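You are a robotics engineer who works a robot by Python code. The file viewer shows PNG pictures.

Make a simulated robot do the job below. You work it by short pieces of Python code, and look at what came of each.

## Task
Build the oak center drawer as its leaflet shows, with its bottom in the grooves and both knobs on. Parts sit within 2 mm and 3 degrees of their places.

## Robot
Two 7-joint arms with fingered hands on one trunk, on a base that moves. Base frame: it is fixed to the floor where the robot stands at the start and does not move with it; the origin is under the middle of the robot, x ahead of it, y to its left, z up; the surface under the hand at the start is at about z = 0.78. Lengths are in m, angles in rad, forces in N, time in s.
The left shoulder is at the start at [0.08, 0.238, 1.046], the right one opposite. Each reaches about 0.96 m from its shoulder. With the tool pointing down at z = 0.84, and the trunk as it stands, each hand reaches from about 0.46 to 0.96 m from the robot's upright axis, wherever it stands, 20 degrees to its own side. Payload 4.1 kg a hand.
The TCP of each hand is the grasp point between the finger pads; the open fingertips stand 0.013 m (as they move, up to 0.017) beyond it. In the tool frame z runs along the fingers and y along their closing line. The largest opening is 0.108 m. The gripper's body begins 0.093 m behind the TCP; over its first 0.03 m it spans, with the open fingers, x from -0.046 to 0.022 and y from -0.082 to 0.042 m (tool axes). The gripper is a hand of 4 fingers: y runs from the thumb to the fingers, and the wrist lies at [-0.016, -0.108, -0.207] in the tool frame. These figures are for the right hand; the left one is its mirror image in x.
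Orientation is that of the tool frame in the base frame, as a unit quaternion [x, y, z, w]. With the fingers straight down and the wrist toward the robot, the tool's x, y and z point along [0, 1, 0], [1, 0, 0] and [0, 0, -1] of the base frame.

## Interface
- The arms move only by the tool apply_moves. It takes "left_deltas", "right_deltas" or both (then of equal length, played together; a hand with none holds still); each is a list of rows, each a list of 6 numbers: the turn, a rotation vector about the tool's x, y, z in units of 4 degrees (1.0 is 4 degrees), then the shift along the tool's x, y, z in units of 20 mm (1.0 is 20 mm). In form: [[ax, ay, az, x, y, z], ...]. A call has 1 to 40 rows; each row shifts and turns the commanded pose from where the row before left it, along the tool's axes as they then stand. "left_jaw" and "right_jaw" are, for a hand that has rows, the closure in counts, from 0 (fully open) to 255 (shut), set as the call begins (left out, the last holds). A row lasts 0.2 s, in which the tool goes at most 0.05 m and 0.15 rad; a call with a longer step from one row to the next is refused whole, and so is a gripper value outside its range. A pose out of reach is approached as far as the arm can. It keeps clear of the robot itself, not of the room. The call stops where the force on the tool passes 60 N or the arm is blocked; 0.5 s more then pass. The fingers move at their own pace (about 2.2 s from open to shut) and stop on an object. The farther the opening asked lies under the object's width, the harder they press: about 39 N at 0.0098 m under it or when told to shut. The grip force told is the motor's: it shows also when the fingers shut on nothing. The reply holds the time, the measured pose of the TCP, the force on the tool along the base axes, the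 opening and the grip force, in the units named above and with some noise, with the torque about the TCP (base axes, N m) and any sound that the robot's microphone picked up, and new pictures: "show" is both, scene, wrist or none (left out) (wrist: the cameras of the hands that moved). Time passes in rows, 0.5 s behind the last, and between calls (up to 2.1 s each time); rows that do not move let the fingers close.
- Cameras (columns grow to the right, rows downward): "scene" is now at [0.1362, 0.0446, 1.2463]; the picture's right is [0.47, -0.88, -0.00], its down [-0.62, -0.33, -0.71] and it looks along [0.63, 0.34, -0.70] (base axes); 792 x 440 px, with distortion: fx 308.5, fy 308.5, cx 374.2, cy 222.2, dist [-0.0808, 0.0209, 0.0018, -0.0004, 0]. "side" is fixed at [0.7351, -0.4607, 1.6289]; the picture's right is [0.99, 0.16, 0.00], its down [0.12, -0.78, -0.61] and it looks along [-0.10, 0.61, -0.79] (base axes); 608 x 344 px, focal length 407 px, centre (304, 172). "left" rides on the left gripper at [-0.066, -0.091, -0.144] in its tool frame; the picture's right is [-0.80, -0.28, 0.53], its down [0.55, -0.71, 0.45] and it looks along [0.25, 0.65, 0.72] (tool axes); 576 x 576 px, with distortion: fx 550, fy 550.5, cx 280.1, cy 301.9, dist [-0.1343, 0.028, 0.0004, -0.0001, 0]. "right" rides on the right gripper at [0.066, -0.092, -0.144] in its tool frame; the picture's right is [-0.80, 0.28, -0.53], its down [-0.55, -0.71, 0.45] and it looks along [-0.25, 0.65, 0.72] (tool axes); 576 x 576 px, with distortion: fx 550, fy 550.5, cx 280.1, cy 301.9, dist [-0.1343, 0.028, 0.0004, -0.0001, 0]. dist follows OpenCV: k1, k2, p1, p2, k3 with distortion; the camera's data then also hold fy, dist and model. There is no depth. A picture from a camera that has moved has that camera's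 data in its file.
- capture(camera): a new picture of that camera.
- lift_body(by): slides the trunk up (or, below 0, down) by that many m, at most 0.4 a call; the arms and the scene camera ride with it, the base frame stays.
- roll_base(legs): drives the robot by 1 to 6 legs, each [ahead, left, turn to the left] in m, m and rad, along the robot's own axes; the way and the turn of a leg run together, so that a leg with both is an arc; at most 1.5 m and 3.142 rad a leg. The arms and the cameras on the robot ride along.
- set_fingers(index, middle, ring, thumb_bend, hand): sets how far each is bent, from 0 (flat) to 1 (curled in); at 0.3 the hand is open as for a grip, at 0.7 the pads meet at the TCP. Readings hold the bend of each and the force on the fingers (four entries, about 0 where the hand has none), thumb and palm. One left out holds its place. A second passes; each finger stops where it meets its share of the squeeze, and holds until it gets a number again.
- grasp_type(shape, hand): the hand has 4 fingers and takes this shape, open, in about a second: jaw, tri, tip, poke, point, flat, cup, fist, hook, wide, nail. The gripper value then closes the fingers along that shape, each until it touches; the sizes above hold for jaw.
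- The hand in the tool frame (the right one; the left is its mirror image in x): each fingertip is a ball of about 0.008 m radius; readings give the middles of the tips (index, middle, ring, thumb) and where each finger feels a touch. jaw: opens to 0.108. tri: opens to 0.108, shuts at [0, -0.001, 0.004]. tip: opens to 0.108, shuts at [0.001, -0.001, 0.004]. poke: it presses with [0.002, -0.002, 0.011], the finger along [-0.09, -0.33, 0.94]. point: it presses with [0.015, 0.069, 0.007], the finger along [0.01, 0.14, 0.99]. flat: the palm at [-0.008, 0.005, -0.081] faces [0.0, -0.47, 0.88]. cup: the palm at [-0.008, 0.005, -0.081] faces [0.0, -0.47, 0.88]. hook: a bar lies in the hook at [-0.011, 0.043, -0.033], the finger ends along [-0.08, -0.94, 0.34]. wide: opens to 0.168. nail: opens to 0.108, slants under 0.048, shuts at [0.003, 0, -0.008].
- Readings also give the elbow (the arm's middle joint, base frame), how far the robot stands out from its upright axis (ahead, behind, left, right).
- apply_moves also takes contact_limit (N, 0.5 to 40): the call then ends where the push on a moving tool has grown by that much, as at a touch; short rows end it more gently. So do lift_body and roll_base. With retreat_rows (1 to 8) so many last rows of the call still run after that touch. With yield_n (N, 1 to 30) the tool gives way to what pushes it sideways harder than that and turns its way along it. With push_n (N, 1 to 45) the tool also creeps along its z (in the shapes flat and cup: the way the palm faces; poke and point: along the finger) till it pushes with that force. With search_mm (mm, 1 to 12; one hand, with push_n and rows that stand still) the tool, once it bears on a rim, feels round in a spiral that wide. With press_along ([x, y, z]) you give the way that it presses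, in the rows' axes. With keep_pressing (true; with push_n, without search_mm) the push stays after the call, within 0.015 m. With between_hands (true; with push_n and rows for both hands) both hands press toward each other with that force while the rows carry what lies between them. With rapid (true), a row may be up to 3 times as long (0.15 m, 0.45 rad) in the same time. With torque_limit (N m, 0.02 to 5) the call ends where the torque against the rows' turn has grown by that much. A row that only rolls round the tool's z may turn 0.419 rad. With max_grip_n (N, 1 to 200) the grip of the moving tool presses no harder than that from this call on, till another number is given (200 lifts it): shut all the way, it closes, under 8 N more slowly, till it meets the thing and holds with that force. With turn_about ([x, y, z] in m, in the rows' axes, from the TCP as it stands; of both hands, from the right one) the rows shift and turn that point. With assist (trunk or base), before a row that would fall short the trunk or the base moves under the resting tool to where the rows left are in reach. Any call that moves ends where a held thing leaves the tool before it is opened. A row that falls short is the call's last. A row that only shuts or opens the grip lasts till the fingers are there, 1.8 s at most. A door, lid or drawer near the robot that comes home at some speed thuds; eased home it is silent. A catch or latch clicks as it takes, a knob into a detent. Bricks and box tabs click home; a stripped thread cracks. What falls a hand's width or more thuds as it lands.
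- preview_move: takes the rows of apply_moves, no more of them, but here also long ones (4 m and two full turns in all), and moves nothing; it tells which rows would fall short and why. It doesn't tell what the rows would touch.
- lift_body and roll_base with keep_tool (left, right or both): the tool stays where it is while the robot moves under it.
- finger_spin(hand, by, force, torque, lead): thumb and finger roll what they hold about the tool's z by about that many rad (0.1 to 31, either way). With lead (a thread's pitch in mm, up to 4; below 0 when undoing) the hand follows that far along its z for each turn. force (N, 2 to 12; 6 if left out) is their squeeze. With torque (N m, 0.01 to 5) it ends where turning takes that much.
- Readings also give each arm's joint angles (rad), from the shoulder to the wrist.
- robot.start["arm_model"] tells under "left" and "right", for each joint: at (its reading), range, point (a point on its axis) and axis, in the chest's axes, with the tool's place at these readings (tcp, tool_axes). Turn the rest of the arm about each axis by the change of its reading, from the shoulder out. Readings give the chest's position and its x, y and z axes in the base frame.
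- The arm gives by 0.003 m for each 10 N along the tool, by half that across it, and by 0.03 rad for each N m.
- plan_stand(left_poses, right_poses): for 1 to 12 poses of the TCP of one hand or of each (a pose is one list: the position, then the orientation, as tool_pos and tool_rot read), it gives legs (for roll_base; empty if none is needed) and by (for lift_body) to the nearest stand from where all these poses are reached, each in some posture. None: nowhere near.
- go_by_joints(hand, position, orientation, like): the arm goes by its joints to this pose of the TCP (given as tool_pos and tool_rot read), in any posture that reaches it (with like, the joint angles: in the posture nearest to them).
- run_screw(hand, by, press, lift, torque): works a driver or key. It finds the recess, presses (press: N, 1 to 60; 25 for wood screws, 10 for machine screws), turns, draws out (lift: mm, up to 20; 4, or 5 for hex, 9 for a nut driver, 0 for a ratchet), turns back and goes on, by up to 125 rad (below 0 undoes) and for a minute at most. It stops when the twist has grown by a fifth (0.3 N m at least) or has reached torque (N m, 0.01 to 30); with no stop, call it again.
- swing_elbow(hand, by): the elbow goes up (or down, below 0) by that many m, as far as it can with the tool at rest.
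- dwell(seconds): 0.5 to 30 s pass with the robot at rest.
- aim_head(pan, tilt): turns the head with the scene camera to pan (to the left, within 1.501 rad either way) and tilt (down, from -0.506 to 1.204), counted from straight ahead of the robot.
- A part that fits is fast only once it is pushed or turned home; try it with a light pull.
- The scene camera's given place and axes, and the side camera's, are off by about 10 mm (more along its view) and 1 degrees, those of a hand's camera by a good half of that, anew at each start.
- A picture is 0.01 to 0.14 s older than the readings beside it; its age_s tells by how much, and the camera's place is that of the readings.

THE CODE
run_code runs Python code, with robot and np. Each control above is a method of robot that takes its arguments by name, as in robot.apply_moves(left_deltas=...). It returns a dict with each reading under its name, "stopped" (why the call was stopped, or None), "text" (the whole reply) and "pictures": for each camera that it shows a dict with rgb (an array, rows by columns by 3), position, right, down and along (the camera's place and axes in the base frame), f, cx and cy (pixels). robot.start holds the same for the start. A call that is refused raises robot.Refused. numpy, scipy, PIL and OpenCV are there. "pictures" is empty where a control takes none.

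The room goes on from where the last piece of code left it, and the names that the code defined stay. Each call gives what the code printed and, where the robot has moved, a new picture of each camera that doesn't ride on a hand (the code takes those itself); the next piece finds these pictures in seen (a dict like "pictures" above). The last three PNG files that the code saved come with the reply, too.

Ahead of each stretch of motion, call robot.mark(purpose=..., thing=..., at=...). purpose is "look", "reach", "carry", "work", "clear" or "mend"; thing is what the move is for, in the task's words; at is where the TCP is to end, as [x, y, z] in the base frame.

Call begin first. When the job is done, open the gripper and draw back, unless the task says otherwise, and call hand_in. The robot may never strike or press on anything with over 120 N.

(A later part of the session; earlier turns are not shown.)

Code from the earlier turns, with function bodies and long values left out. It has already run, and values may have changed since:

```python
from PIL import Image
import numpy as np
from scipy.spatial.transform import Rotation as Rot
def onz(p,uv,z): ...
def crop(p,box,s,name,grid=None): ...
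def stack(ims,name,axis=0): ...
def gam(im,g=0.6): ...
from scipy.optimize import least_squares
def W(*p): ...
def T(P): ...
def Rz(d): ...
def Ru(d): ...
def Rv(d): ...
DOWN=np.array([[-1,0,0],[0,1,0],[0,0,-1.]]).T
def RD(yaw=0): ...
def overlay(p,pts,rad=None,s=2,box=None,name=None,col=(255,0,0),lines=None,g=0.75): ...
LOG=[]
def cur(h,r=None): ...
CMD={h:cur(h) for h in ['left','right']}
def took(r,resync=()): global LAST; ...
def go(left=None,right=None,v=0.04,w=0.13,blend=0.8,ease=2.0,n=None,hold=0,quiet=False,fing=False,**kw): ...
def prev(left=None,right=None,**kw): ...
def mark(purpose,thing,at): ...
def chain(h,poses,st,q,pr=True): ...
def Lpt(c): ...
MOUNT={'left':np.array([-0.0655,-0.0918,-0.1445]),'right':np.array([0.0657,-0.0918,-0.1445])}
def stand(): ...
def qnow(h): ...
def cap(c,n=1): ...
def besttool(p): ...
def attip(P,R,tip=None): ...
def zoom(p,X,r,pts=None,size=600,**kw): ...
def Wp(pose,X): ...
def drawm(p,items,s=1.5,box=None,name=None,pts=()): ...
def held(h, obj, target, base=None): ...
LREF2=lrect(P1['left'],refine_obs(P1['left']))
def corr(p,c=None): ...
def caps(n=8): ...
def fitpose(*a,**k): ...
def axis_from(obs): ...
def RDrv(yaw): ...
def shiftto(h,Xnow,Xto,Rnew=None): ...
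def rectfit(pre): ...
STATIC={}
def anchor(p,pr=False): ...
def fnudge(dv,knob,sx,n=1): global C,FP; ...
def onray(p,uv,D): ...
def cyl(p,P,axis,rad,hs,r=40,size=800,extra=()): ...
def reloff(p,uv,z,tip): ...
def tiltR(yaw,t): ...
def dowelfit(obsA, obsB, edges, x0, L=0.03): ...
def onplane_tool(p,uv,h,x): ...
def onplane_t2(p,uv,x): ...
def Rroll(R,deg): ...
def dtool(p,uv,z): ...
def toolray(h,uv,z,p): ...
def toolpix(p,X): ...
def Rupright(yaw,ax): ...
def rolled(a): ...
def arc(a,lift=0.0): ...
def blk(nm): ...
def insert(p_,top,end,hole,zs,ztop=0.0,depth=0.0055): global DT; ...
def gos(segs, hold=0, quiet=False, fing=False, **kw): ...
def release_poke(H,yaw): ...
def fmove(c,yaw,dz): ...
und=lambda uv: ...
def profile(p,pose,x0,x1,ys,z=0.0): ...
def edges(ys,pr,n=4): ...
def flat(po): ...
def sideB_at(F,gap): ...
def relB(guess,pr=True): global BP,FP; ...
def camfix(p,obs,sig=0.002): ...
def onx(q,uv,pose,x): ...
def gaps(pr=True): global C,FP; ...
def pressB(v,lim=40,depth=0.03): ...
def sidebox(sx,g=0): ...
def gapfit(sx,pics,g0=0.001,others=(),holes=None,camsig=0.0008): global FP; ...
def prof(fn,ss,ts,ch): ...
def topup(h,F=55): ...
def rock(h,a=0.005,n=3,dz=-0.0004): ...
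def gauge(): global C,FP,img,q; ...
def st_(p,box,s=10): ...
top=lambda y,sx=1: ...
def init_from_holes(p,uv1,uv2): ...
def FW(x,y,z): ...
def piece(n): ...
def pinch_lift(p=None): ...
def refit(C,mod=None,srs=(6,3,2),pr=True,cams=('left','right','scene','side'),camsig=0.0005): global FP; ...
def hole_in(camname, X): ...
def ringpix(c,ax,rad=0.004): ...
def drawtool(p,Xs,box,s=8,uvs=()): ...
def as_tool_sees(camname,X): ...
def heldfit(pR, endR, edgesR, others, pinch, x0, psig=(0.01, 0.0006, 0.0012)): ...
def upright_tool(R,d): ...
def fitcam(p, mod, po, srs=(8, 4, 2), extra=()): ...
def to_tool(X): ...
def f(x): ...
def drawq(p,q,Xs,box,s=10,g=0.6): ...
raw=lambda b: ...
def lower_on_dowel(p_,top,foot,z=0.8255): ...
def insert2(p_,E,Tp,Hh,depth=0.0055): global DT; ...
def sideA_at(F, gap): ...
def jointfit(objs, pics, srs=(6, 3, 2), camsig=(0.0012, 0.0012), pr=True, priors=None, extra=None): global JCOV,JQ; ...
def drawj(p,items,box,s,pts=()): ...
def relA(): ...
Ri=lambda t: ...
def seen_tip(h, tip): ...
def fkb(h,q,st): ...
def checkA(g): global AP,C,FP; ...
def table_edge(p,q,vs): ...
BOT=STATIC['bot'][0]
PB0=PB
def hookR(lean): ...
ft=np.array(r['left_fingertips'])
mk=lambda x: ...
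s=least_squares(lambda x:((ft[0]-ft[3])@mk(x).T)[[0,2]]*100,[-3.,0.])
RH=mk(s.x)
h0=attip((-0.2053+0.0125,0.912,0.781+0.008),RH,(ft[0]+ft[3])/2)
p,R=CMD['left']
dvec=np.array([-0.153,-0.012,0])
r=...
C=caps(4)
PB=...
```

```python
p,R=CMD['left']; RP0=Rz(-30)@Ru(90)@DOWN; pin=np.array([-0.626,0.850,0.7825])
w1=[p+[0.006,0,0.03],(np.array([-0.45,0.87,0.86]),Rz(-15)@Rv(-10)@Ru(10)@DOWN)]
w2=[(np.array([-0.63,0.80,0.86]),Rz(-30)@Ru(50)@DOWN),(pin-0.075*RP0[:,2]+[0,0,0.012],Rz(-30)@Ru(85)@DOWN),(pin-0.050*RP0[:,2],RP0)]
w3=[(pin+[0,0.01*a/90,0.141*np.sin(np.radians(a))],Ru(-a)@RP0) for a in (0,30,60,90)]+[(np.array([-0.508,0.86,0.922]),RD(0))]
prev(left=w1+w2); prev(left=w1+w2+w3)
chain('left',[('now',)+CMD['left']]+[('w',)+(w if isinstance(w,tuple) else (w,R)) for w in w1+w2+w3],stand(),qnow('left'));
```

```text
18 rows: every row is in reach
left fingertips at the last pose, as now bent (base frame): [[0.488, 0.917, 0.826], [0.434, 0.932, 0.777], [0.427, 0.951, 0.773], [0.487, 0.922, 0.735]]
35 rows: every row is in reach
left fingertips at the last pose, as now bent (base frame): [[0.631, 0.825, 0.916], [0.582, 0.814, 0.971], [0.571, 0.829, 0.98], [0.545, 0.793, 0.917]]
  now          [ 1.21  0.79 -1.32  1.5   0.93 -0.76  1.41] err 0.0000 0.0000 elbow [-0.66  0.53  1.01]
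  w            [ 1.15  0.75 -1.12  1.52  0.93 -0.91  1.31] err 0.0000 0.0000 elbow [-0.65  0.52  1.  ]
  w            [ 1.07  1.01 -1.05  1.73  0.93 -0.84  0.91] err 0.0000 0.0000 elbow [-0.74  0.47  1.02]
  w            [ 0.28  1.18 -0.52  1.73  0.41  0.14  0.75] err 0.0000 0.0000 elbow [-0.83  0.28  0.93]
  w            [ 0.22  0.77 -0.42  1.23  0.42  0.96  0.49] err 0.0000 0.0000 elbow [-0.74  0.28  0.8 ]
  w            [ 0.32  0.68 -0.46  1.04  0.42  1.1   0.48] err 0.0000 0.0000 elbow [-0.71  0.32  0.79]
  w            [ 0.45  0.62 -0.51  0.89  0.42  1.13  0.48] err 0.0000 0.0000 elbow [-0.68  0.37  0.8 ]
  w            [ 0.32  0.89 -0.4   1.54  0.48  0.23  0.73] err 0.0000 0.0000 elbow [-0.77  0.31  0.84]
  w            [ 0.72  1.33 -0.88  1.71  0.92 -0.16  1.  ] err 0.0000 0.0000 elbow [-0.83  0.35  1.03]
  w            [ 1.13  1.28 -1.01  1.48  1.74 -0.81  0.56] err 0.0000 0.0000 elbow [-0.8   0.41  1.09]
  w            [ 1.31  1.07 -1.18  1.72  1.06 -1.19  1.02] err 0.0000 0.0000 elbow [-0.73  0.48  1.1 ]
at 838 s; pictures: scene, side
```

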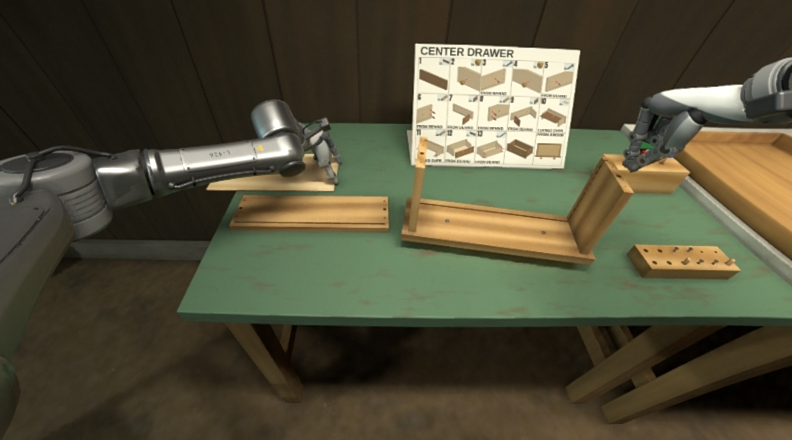

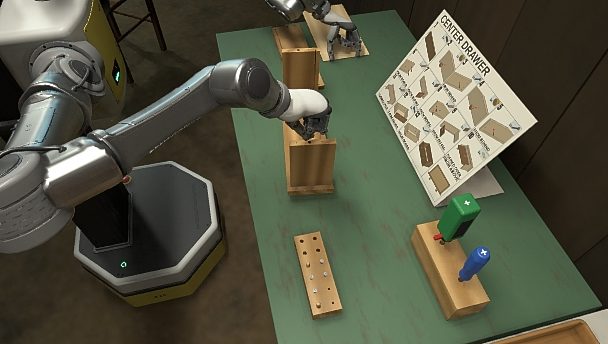

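```python
mark('reach','bottom',pin)
go(left=w1,quiet=True)
took(robot.grasp_type(shape='jaw',hand='left'))
r=go(left=w2,left_jaw=135,hold=2,fing=True); print(qnow('left'))
C=caps(4)
PB=fitpose(BOT,PB,[C['left'],C['scene'],C['side']],(8,3,2),prior=(0.005,0.005,0.0005,0.2,0.2,2))
stack([drawm(C['left'],[(BOT,PB)],s=1.3),drawm(C['scene'],[(BOT,PB)],s=4,box=(120,110,370,260))],'a.png',1);
```

```text
left p [-0.6511  0.8075  0.7809] d(mm) [-0.1  0.8 -1.6] dR [ 0.1  0.1 -0.1] F [-0.6 -0.5 -0.4] M [ 0.01 -0.    0.01] w 0.0508 g 0.0
   ff [0.0, 0.0, 0.0, 0.0, 0.0, 0.1] tips [[-0.0082, 0.033, 0.0042], [0.0099, 0.0328, 0.0042], [0.0268, 0.0341, 0.0002], [0.0035, -0.0338, 0.003]] bend [0.51, 0.51, 0.51, 0.51]
  | left_mean force: [-0.02, -0.06, -0.02] | right_mean force: [-0.1, -0.07, 0.42] | left joints allow a turn about the tool's z of: [3.491, -4.014] | stops so far: 4, the hardest at 68 N
[ 0.309  0.572 -0.248  0.991  0.161  1.103  0.609]
fit [-0.5054  0.9084  0.7833] rot [ 0.07 -0.03 -1.1 ] sd [0.61 0.75 0.4 ] [0.21 0.16 0.36]
    left 12 edge mad 0.12 holes  cam [-0.  -0.1  0.1]
    scene 13 edge mad 0.06 holes  cam [-0. -0.  0.]
    side 16 edge mad 0.21 holes  cam [ 0.  0. -0.]
at 844 s; pictures: scene, side, a.png
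```

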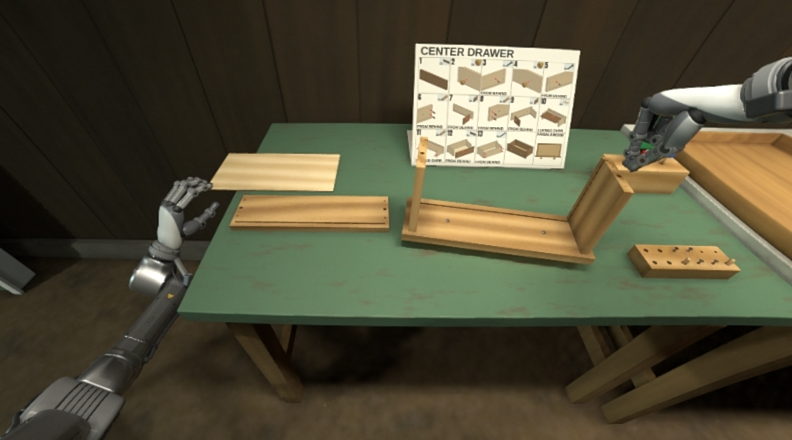

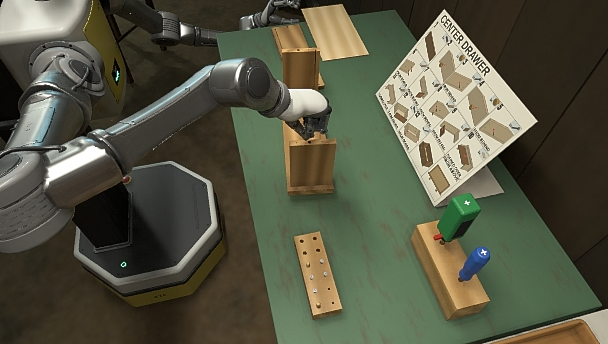

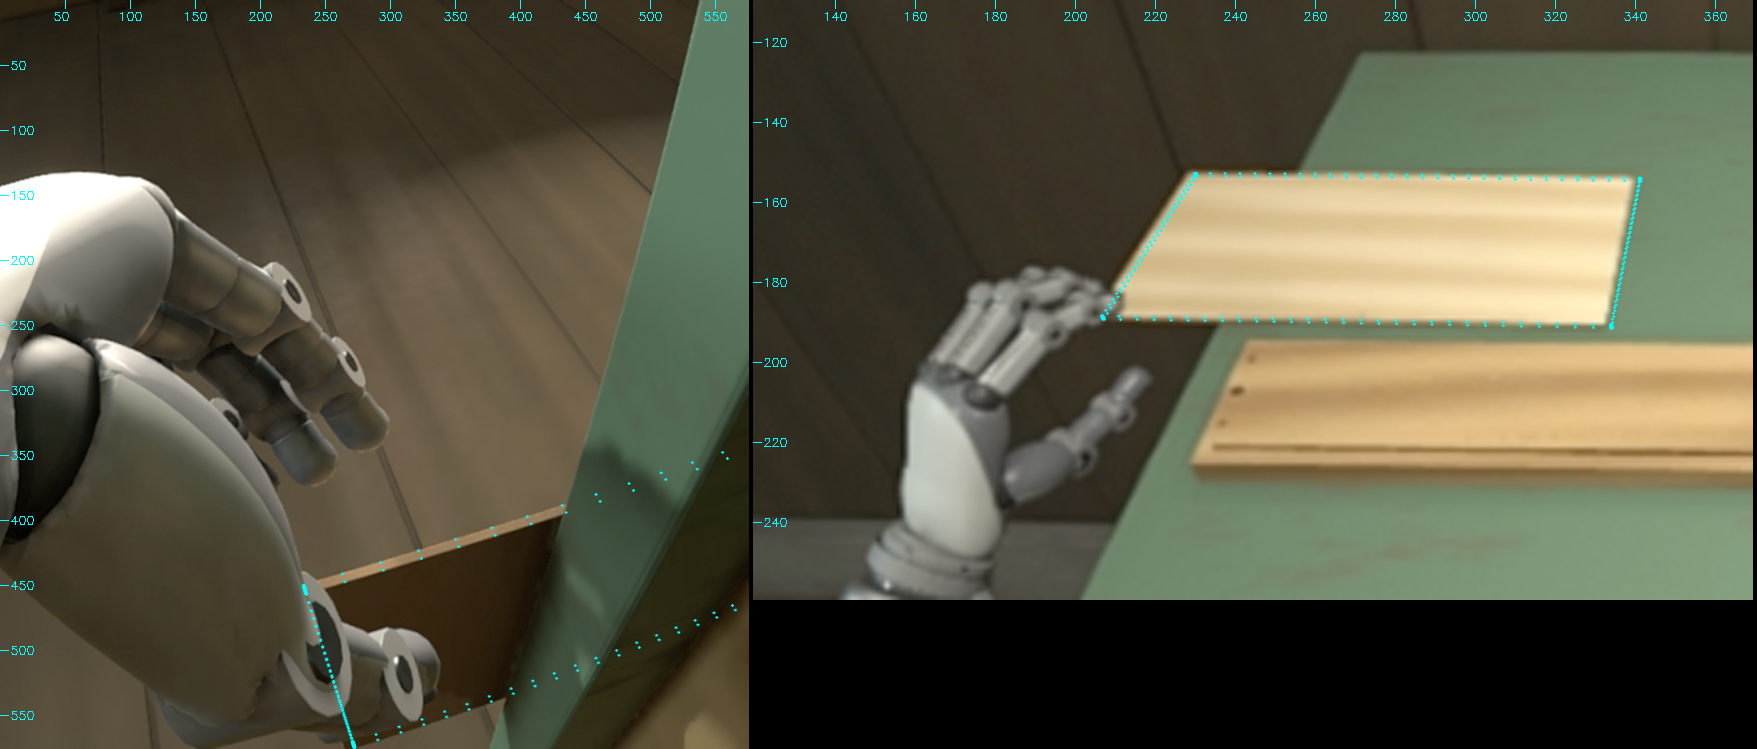

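```python
PB=(np.r_[-0.509,PB[0][1:]],PB[1])
r=go(left=[pin+[0,0,0.0015]],v=0.012,ease=1.5,left_jaw=160,contact_limit=4)
if not r['stopped']:
    r=go(left=[CMD['left'][0]],n=7,ease=0,left_jaw=255,max_grip_n=30,fing=True)
C=caps(3)
stack([gam(C['left']['rgb']),drawm(C['scene'],[(BOT,PB)],s=4,box=(120,110,370,260))],'a.png',1);
```

```text
left p [-0.6246  0.8502  0.7812] d(mm) [ 1.4  0.2 -2.8] dR [-0.  0. -0.] F [-0.4  0.7 -0.9] M [-0.01  0.01 -0.02] w 0.0403 g 0.0
  | left joints allow a turn about the tool's z of: [3.316, -4.189] | stops so far: 4, the hardest at 68 N
left p [-0.6247  0.8503  0.7814] d(mm) [ 1.3  0.3 -2.6] dR [ 0.1  0.1 -0.1] F [0.2 0.4 0.3] M [ 0.11  0.1  -0.04] w 0.0002 g 30.2
   ff [12.8, 10.1, 3.7, 0.1, 26.7, 0.0] tips [[-0.0064, 0.0065, 0.0044], [0.0106, 0.0064, 0.0038], [0.0272, 0.0063, -0.0004], [-0.0012, -0.0069, 0.0019]] bend [0.71, 0.7, 0.71, 0.7]
  | left_mean force: [0.24, 0.12, 0.33] | left_touch: [[-0.008, 0.0011, 0.0041], [0.0097, 0.0006, 0.0037], [0.0274, 0.0005, -0.0001], [0.0, -0.0019, 0.0017]] | right_mean force: [-0.13, -0.08, -0.03] | left joints allow a turn about the tool's z of: [3.316, -4.189] | stops so far: 4, the hardest at 68 N
at 850 s; pictures: scene, side, a.png
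```

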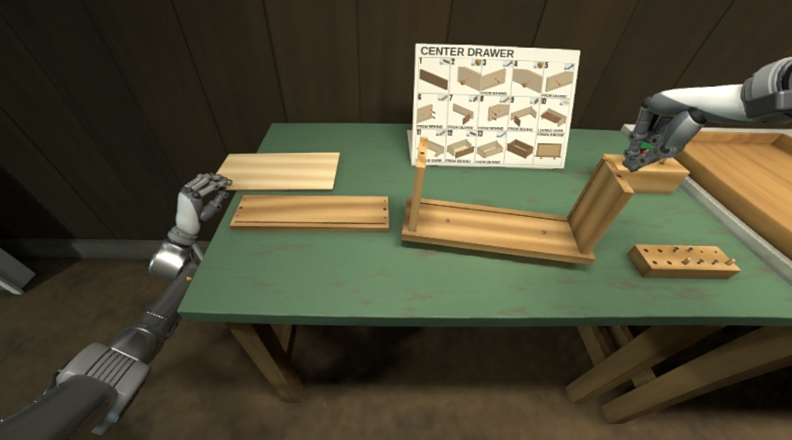

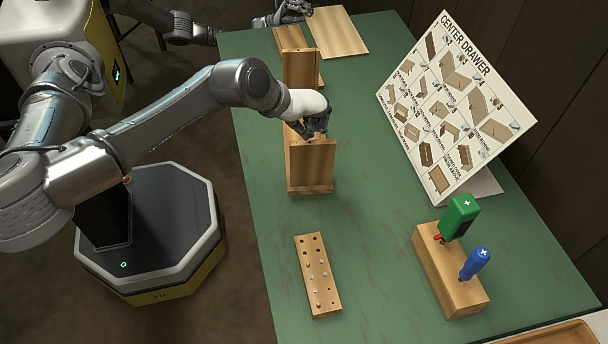

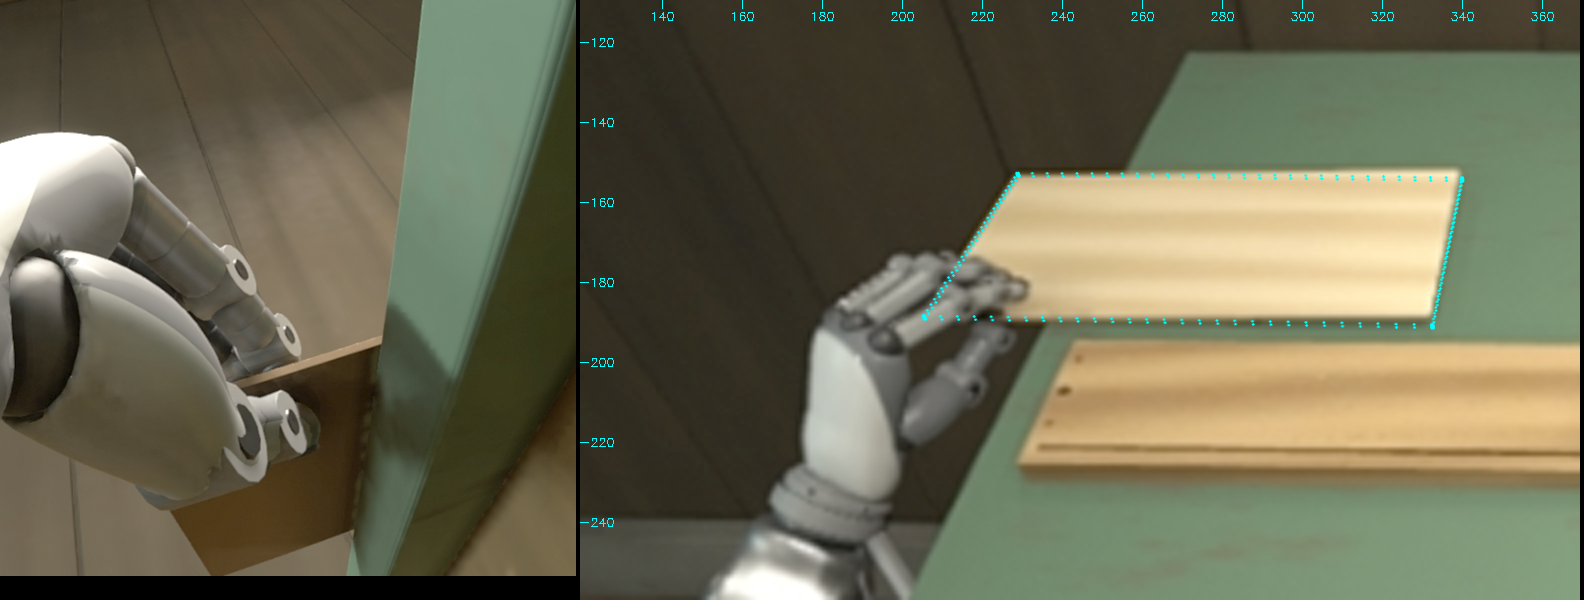

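```python
p,R=CMD['left']; axu=Rz(-1.1)@[1,0,0]; Ra=lambda a:Rot.from_rotvec(axu*np.radians(-a)).as_matrix()
zc=cur('left')[0][2]-p[2]
w=[(p+[0.045*max(0,(a-40)/50),0.012*a/90,0.141*np.sin(np.radians(a))+0.005],Ra(a)@R) for a in (8,20,35,50,65,80,90)]
prev(left=w)
mark('carry','bottom',w[-1][0])
r=go(left=w,v=0.025,w=0.09,blend=0.5,hold=1,fing=True); print(qnow('left'))
C=caps(4)
p0_=cur('left',LOG[-2]); dR=cur('left')[1]@p0_[1].T; PBg=(cur('left')[0]+dR@(PB[0]-p0_[0]),dR@PB[1])
PB2=fitpose(BOT,PBg,[C['left'],C['scene'],C['side']],(15,8,3,2),prior=(0.01,0.01,0.01,5,5,5))
print([T(Wp(PB2,(x,y,0))).round(4) for x in (-0.1606,0.1606) for y in (-0.0806,0.0806)])
stack([drawm(C['left'],[(BOT,PB2)],s=1.3),drawm(C['scene'],[(BOT,PB2)],s=4,box=(150,80,400,260))],'a.png',1);
```

```text
15 rows: every row is in reach
left fingertips at the last pose, as now bent (base frame): [[0.57, 0.87, 0.928], [0.565, 0.884, 0.92], [0.558, 0.899, 0.915], [0.556, 0.871, 0.927]]
left p [-0.5823  0.8614  0.9282] d(mm) [-1.3 -0.6 -1.8] dR [ 0.4 -0.1  0.1] F [-1.  -0.5 -0.8] M [ 0.02 -0.04  0.04] w 0.0002 g 30.4
   ff [16.4, 11.2, 1.9, 0.0, 29.2, 0.0] tips [[-0.0083, 0.0059, 0.0036], [0.0078, 0.0051, 0.0037], [0.0279, 0.0029, 0.0002], [-0.0012, -0.0069, 0.0019]] bend [0.7, 0.71, 0.71, 0.7]
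  | left_touch: [[-0.0102, 0.0025, 0.0044], [0.0071, 0.0005, 0.0037], [0.0267, -0.0022, 0.0], [-0.0009, -0.001, 0.0021]] | left joints allow a turn about the tool's z of: [1.222, 0.0] | stops so far: 4, the hardest at 68 N
[ 1.936  1.176 -2.543  1.429  0.37   0.382  2.37 ]
fit [-0.4682  0.8661  0.8685] rot [-92.38  -2.13   5.01] sd [0.37 0.63 0.94] [0.15 0.27 0.14]
    left 85 edge mad 0.18 holes  cam [ 0.  -0.1 -0.1]
    scene 15 edge mad 0.14 holes  cam [-0.  0.  0.]
    side 12 edge mad 0.18 holes  cam [-0.  0.  0.]
[array([-0.6257,  0.8571,  0.9544]), array([-0.6306,  0.85  ,  0.7934]), array([-0.3057,  0.8822,  0.9436]), array([-0.3106,  0.8751,  0.7826])]
at 855 s; pictures: scene, side, a.png
```

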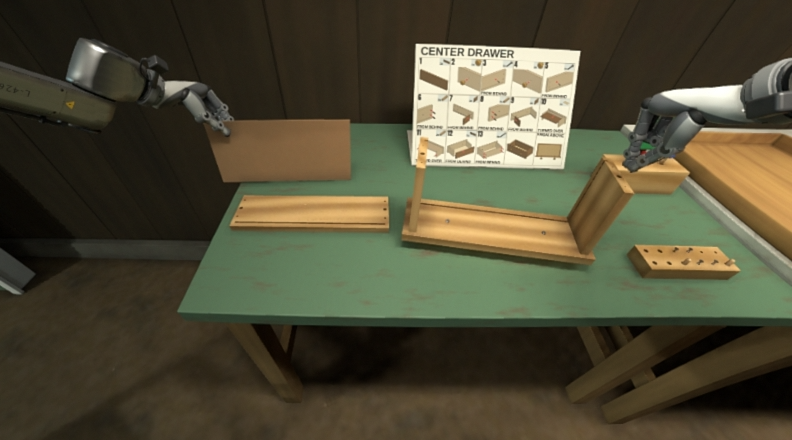

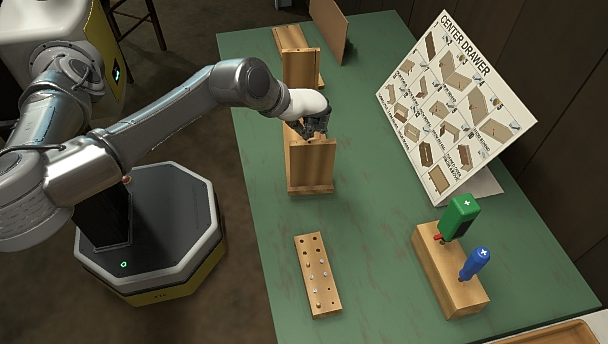

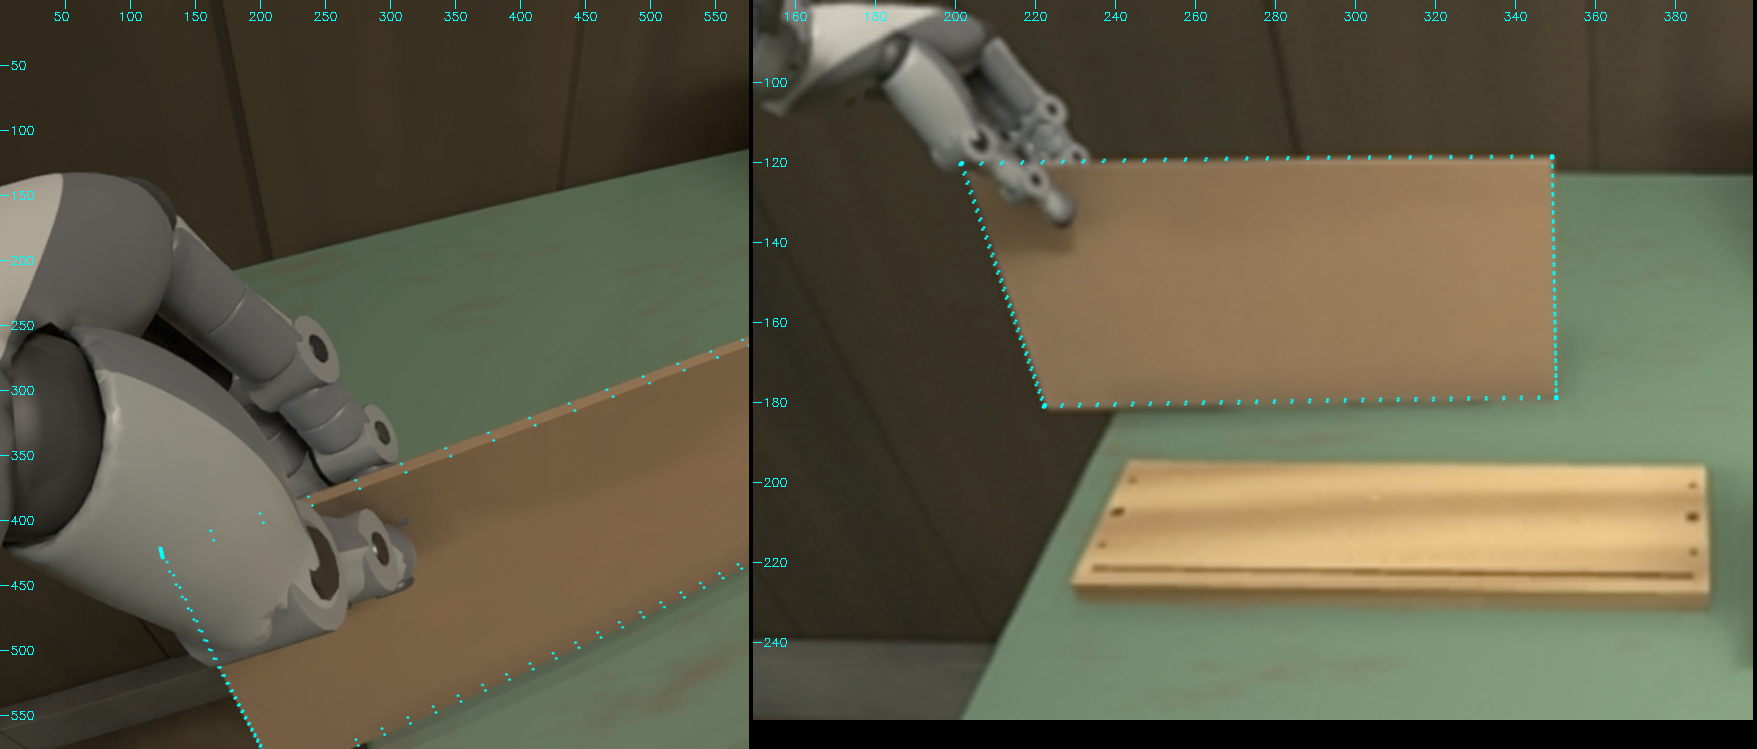

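```python
print(LREF2.shape, [k for k in ('LREF','LF','leafrect','lrect') if k in globals()])
ims=[]
for nm in ['C','c0']:
    pass
pR=cap('right',12)
stack([crop(pR,(30,0,400,290),4,None,1000)],'a.png',1)
S_=cap('scene',16); Image.fromarray(crop(S_,(405,38,585,175),8,None,1000)).save('b.png')
```

```text
(610, 840) ['LREF', 'LF', 'leafrect', 'lrect']
at 855 s; pictures: a.png, b.png
```

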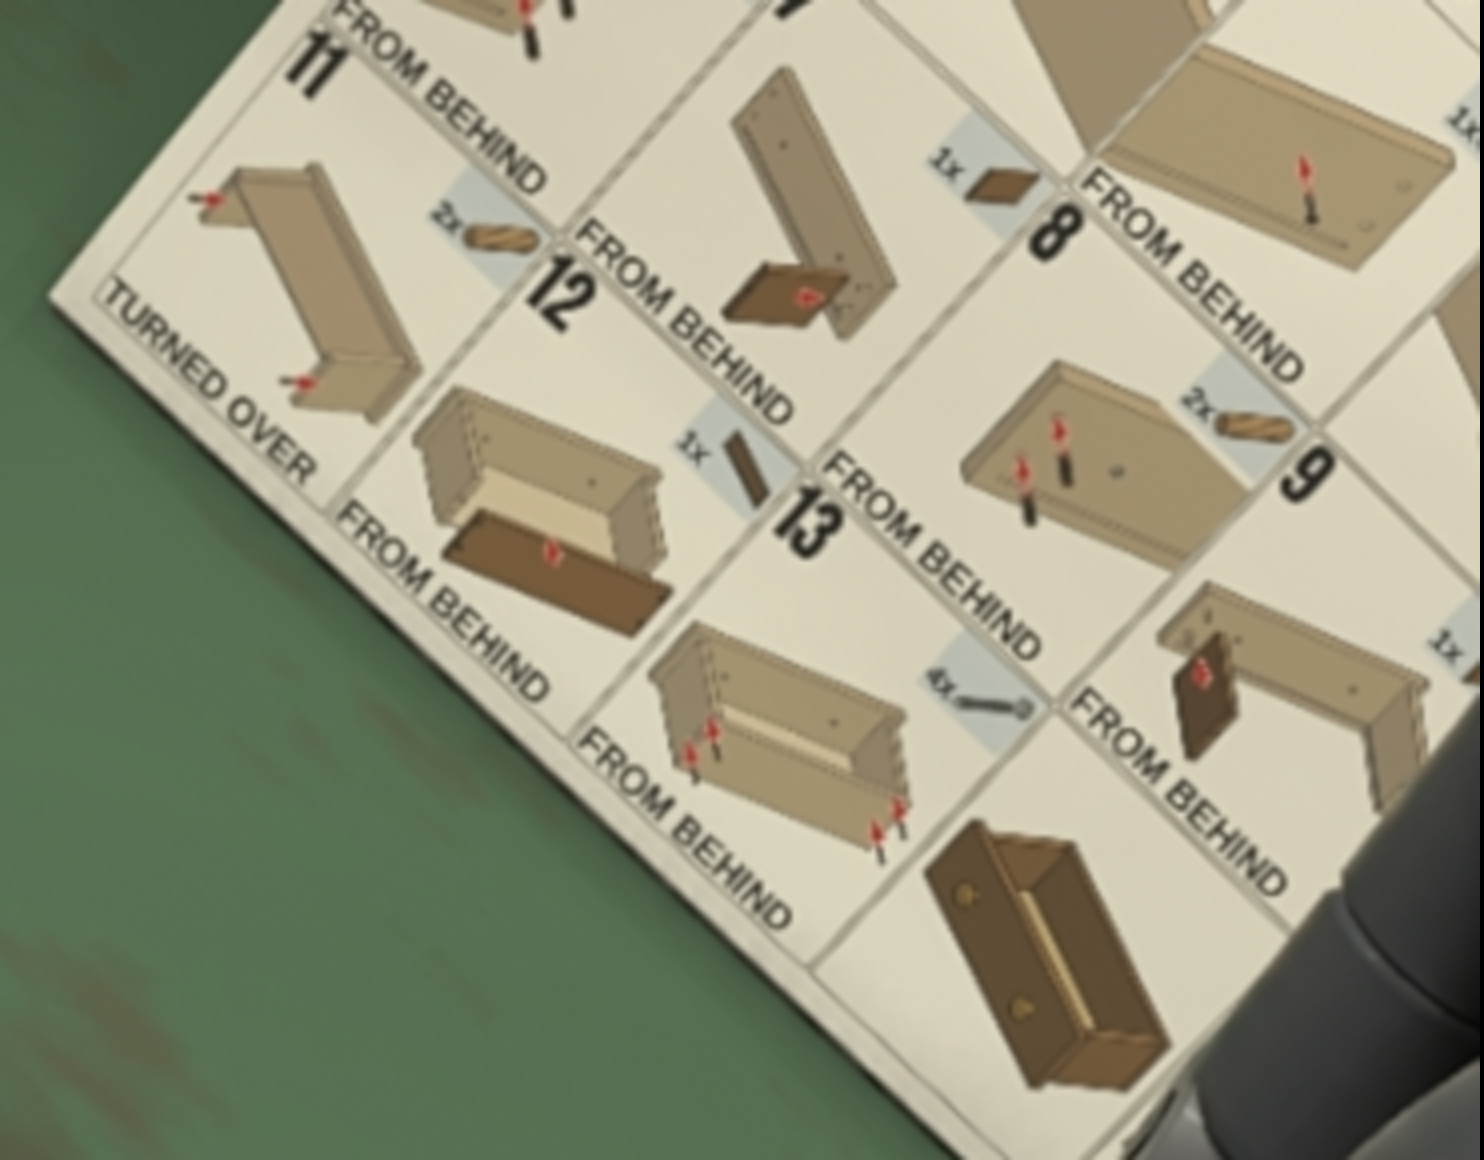

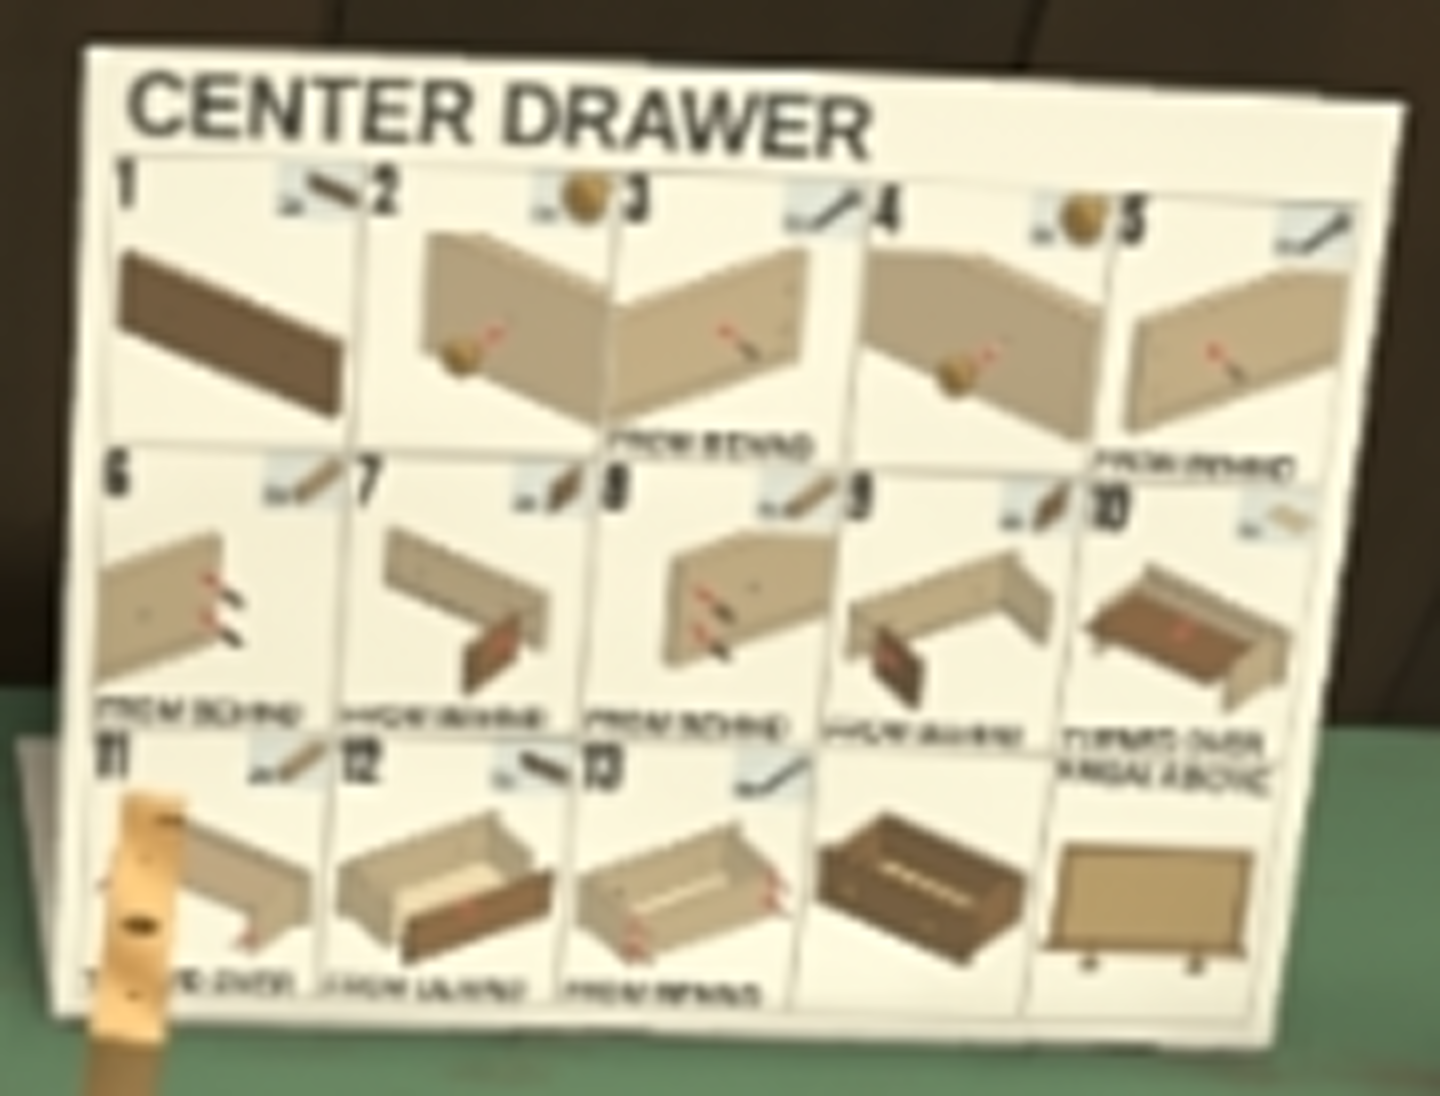

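```python
PB=PB2
def plate_at(c,yaw): return (np.array(c,float),Rz(yaw)@np.array([[1,0,0],[0,0,1],[0,-1,0.]]))
base=(besttool(C['left'])[0],CMD['left'][1])
def Lfor(pinch_uv,yaw,zc):
    t=held('left',PB,plate_at((0,0,zc),yaw),base=base); return (np.r_[pinch_uv,t[0][2]],t[1])
wl=[Lfor((-0.57,0.85),2,0.895),Lfor((-0.52,0.81),-22,0.90),Lfor((-0.44,0.755),-55,0.90),Lfor((-0.35,0.695),-90,0.895)]
print([w[0].round(3) for w in wl])
prev(left=wl)
chain('left',[('now',)+CMD['left']]+[('w',)+w for w in wl],stand(),qnow('left'))
pr_=CMD['right'][0]
wr=[(pr_+[-0.02,-0.01,0.04],RD(25)),(np.array([-0.12,0.60,1.06]),RD(70)),(np.array([-0.33,0.58,1.04]),RD(90)),(np.array([-0.35,0.58,1.005]),RD(90))]
prev(right=wr+[np.array([-0.35,0.58,0.953])])
chain('right',[('now',)+CMD['right']]+[('w',)+w for w in wr],stand(),qnow('right'));
```

```text
[array([-0.57 ,  0.85 ,  0.951]), array([-0.52 ,  0.81 ,  0.956]), array([-0.44 ,  0.755,  0.956]), array([-0.35 ,  0.695,  0.951])]
16 rows: every row is in reach
left fingertips at the last pose, as now bent (base frame): [[0.492, 0.588, 0.951], [0.506, 0.593, 0.942], [0.524, 0.601, 0.935], [0.496, 0.603, 0.948]]
  now          [ 1.85  1.21 -2.41  1.36  0.11  0.42  2.57] err 0.0002 0.0002 elbow [-0.74  0.44  1.23]
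  w            [ 1.8   1.28 -2.26  1.39 -0.04  0.43  2.64] err 0.0001 0.0002 elbow [-0.76  0.43  1.22]
  w            [ 1.66  1.25 -2.    1.3  -0.16  0.77  2.47] err 0.0000 0.0001 elbow [-0.76  0.44  1.19]
  w            [ 1.56  1.08 -1.77  1.18 -0.31  1.18  2.26] err 0.0000 0.0000 elbow [-0.72  0.49  1.16]
  w            [ 1.58  0.82 -1.67  1.1  -0.42  1.51  2.04] err 0.0000 0.0000 elbow [-0.63  0.54  1.14]
19 rows: every row is in reach
right fingertips at the last pose, as now bent (base frame): [[0.39, 0.553, 0.946], [0.402, 0.551, 1.014], [0.419, 0.557, 1.022], [0.393, 0.545, 0.949]]
  now          [ 0.69  1.88 -0.55  2.3   1.43 -0.85  0.71] err 0.0000 0.0000 elbow [0.36 0.21 1.19]
  w            [ 0.79  1.75 -0.39  2.19  1.74 -1.14  0.38] err 0.0000 0.0000 elbow [0.36 0.25 1.17]
  w            [ 1.3   1.18 -0.63  2.26  1.86 -1.31  0.22] err 0.0000 0.0000 elbow [0.27 0.45 1.13]
  w            [ 1.56  0.7  -0.92  2.07  1.75 -1.2   0.18] err 0.0000 0.0000 elbow [0.1  0.56 1.14]
  w            [ 1.55  0.66 -1.01  2.08  1.67 -1.13  0.2 ] err 0.0000 0.0000 elbow [0.09 0.56 1.13]
at 855 s; pictures: scene, side
```

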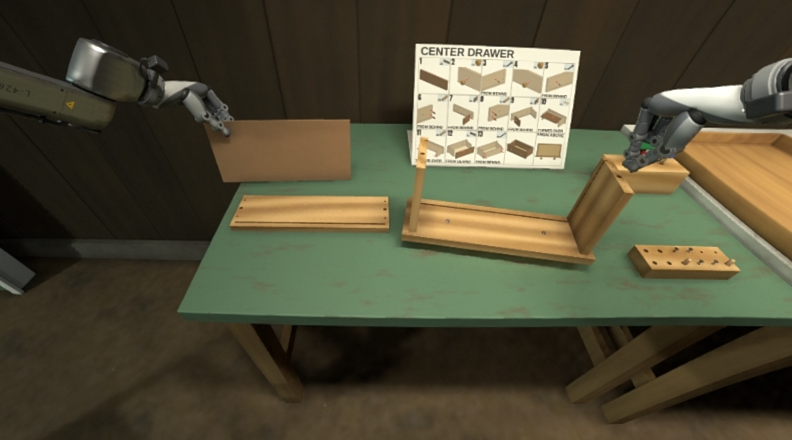

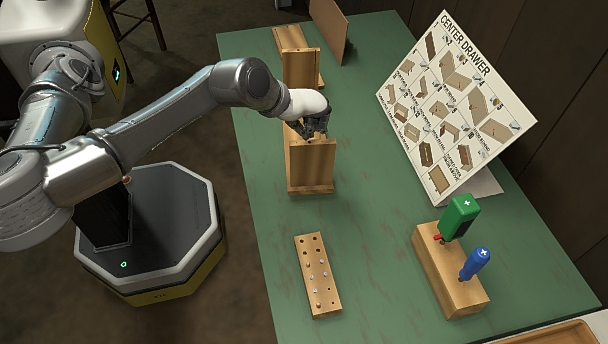

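```python
took(robot.grasp_type(shape='jaw',hand='right'))
mark('carry','bottom',wl[-1][0])
r=go(left=wl,right=wr,left_jaw=255,right_jaw=140,max_grip_n=39,hold=1,fing=True); print(qnow('left'),qnow('right'))
C=caps(3)
PB=fitpose(BOT,plate_at((-0.35,0.58,0.895),-90),list(C.values()),(20,10,4,2),prior=(0.02,0.01,0.02,5,5,5))
print([T(Wp(PB,(x,y,0))).round(4) for x in (-0.1606,0.1606) for y in (-0.0806,0.0806)])
stack([drawm(C['left'],[(BOT,PB)],s=1.2),drawm(C['right'],[(BOT,PB)],s=1.2)],'a.png',1);
```

```text
left p [-0.3508  0.6964  0.9479] d(mm) [-0.8  1.4 -3.1] dR [-0.3 -0.3 -0. ] F [ 1.7 -0.3 -0.3] M [ 0.05 -0.19  0.2 ] w 0.0002 g 38.2
   ff [23.4, 13.6, 1.4, 0.0, 37.4, 0.0] tips [[-0.0086, 0.0071, 0.0038], [0.0098, 0.0034, 0.0035], [0.0269, 0.0015, 0.0], [-0.0012, -0.0069, 0.0019]] bend [0.7, 0.71, 0.72, 0.69]
right p [-0.3497  0.577   1.0001] d(mm) [ 0.3 -3.  -4.9] dR [ 0.2 -0.2 -0.2] F [-0.2 -0.4  0.1] M [0.03 0.01 0.03] w 0.0489 g 0.1
   ff [0.1, 0.0, 0.0, 0.0, 0.1, 0.1] tips [[0.0086, 0.0325, 0.0034], [-0.0099, 0.0319, 0.0037], [-0.028, 0.0329, -0.0003], [-0.0036, -0.0331, 0.0031]] bend [0.52, 0.52, 0.52, 0.52]
  | left_touch: [[-0.0088, 0.0027, 0.0037], [0.0073, 0.0005, 0.008], [0.0264, -0.0046, 0.0007], [-0.0008, -0.0032, 0.0005]] | left joints allow a turn about the tool's z of: [0.698, -1.222] | right joints allow a turn about the tool's z of: [2.967, -3.142] | stops so far: 4, the hardest at 68 N
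[ 1.791  0.81  -2.1    1.178 -0.096  1.424  1.84 ] [ 1.44   0.585 -0.86   2.101  1.585 -1.297  0.234]
fit [-0.3399  0.5864  0.9001] rot [-68.39  60.45 -71.97] sd [0.32 0.61 0.5 ] [0.17 0.14 0.11]
    left 39 edge mad 0.46 holes  cam [-0. -0. -0.]
    right 2 edge mad 0.32 holes  cam [-0.1 -0.   0. ]
    scene 7 edge mad 1.02 holes  cam [0. 0. 0.]
    side 3 edge mad 1.10 holes  cam [ 0. -0. -0.]
[array([-0.3582,  0.7507,  0.9706]), array([-0.3399,  0.7423,  0.8107]), array([-0.3399,  0.4306,  0.9895]), array([-0.3215,  0.4222,  0.8296])]
at 860 s; pictures: scene, side, a.png
```

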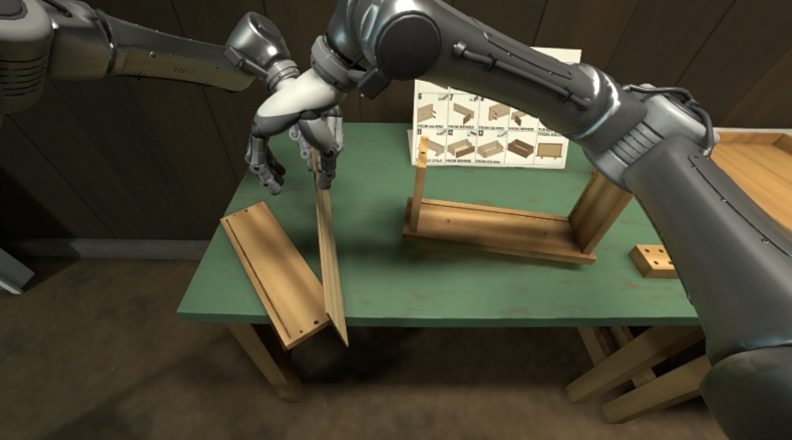

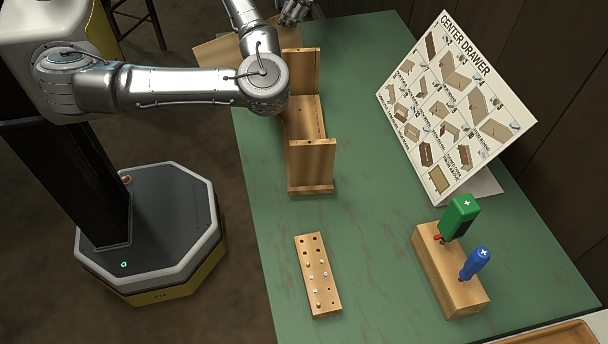

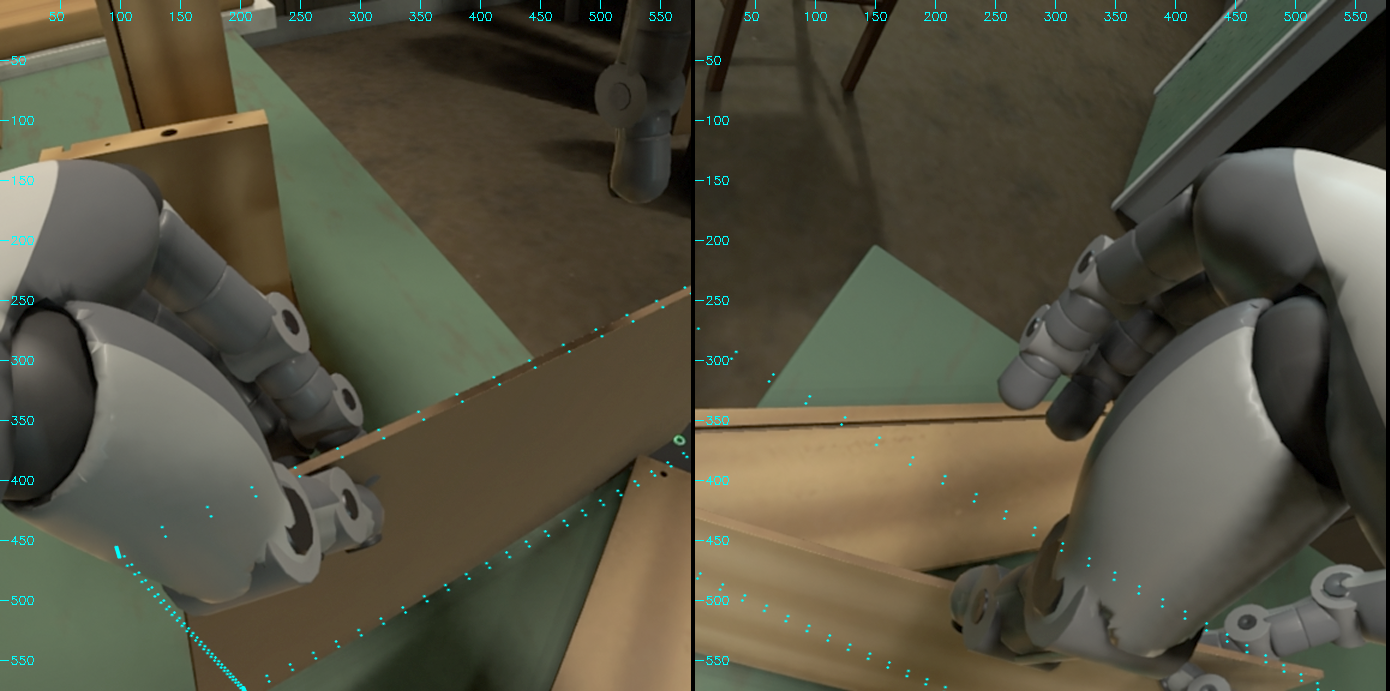

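```python
BK=STATIC.pop('bk'); C=caps(6)
stack([overlay(C['scene'],[],s=4,box=(200,130,380,360)),overlay(C['side'],[],s=7,box=(180,0,320,110))],'a.png',1)
stack([overlay(C['left'],[],s=1.5),overlay(C['right'],[],s=1.5)],'b.png',1);
```

```text
at 860 s; pictures: a.png, b.png
```

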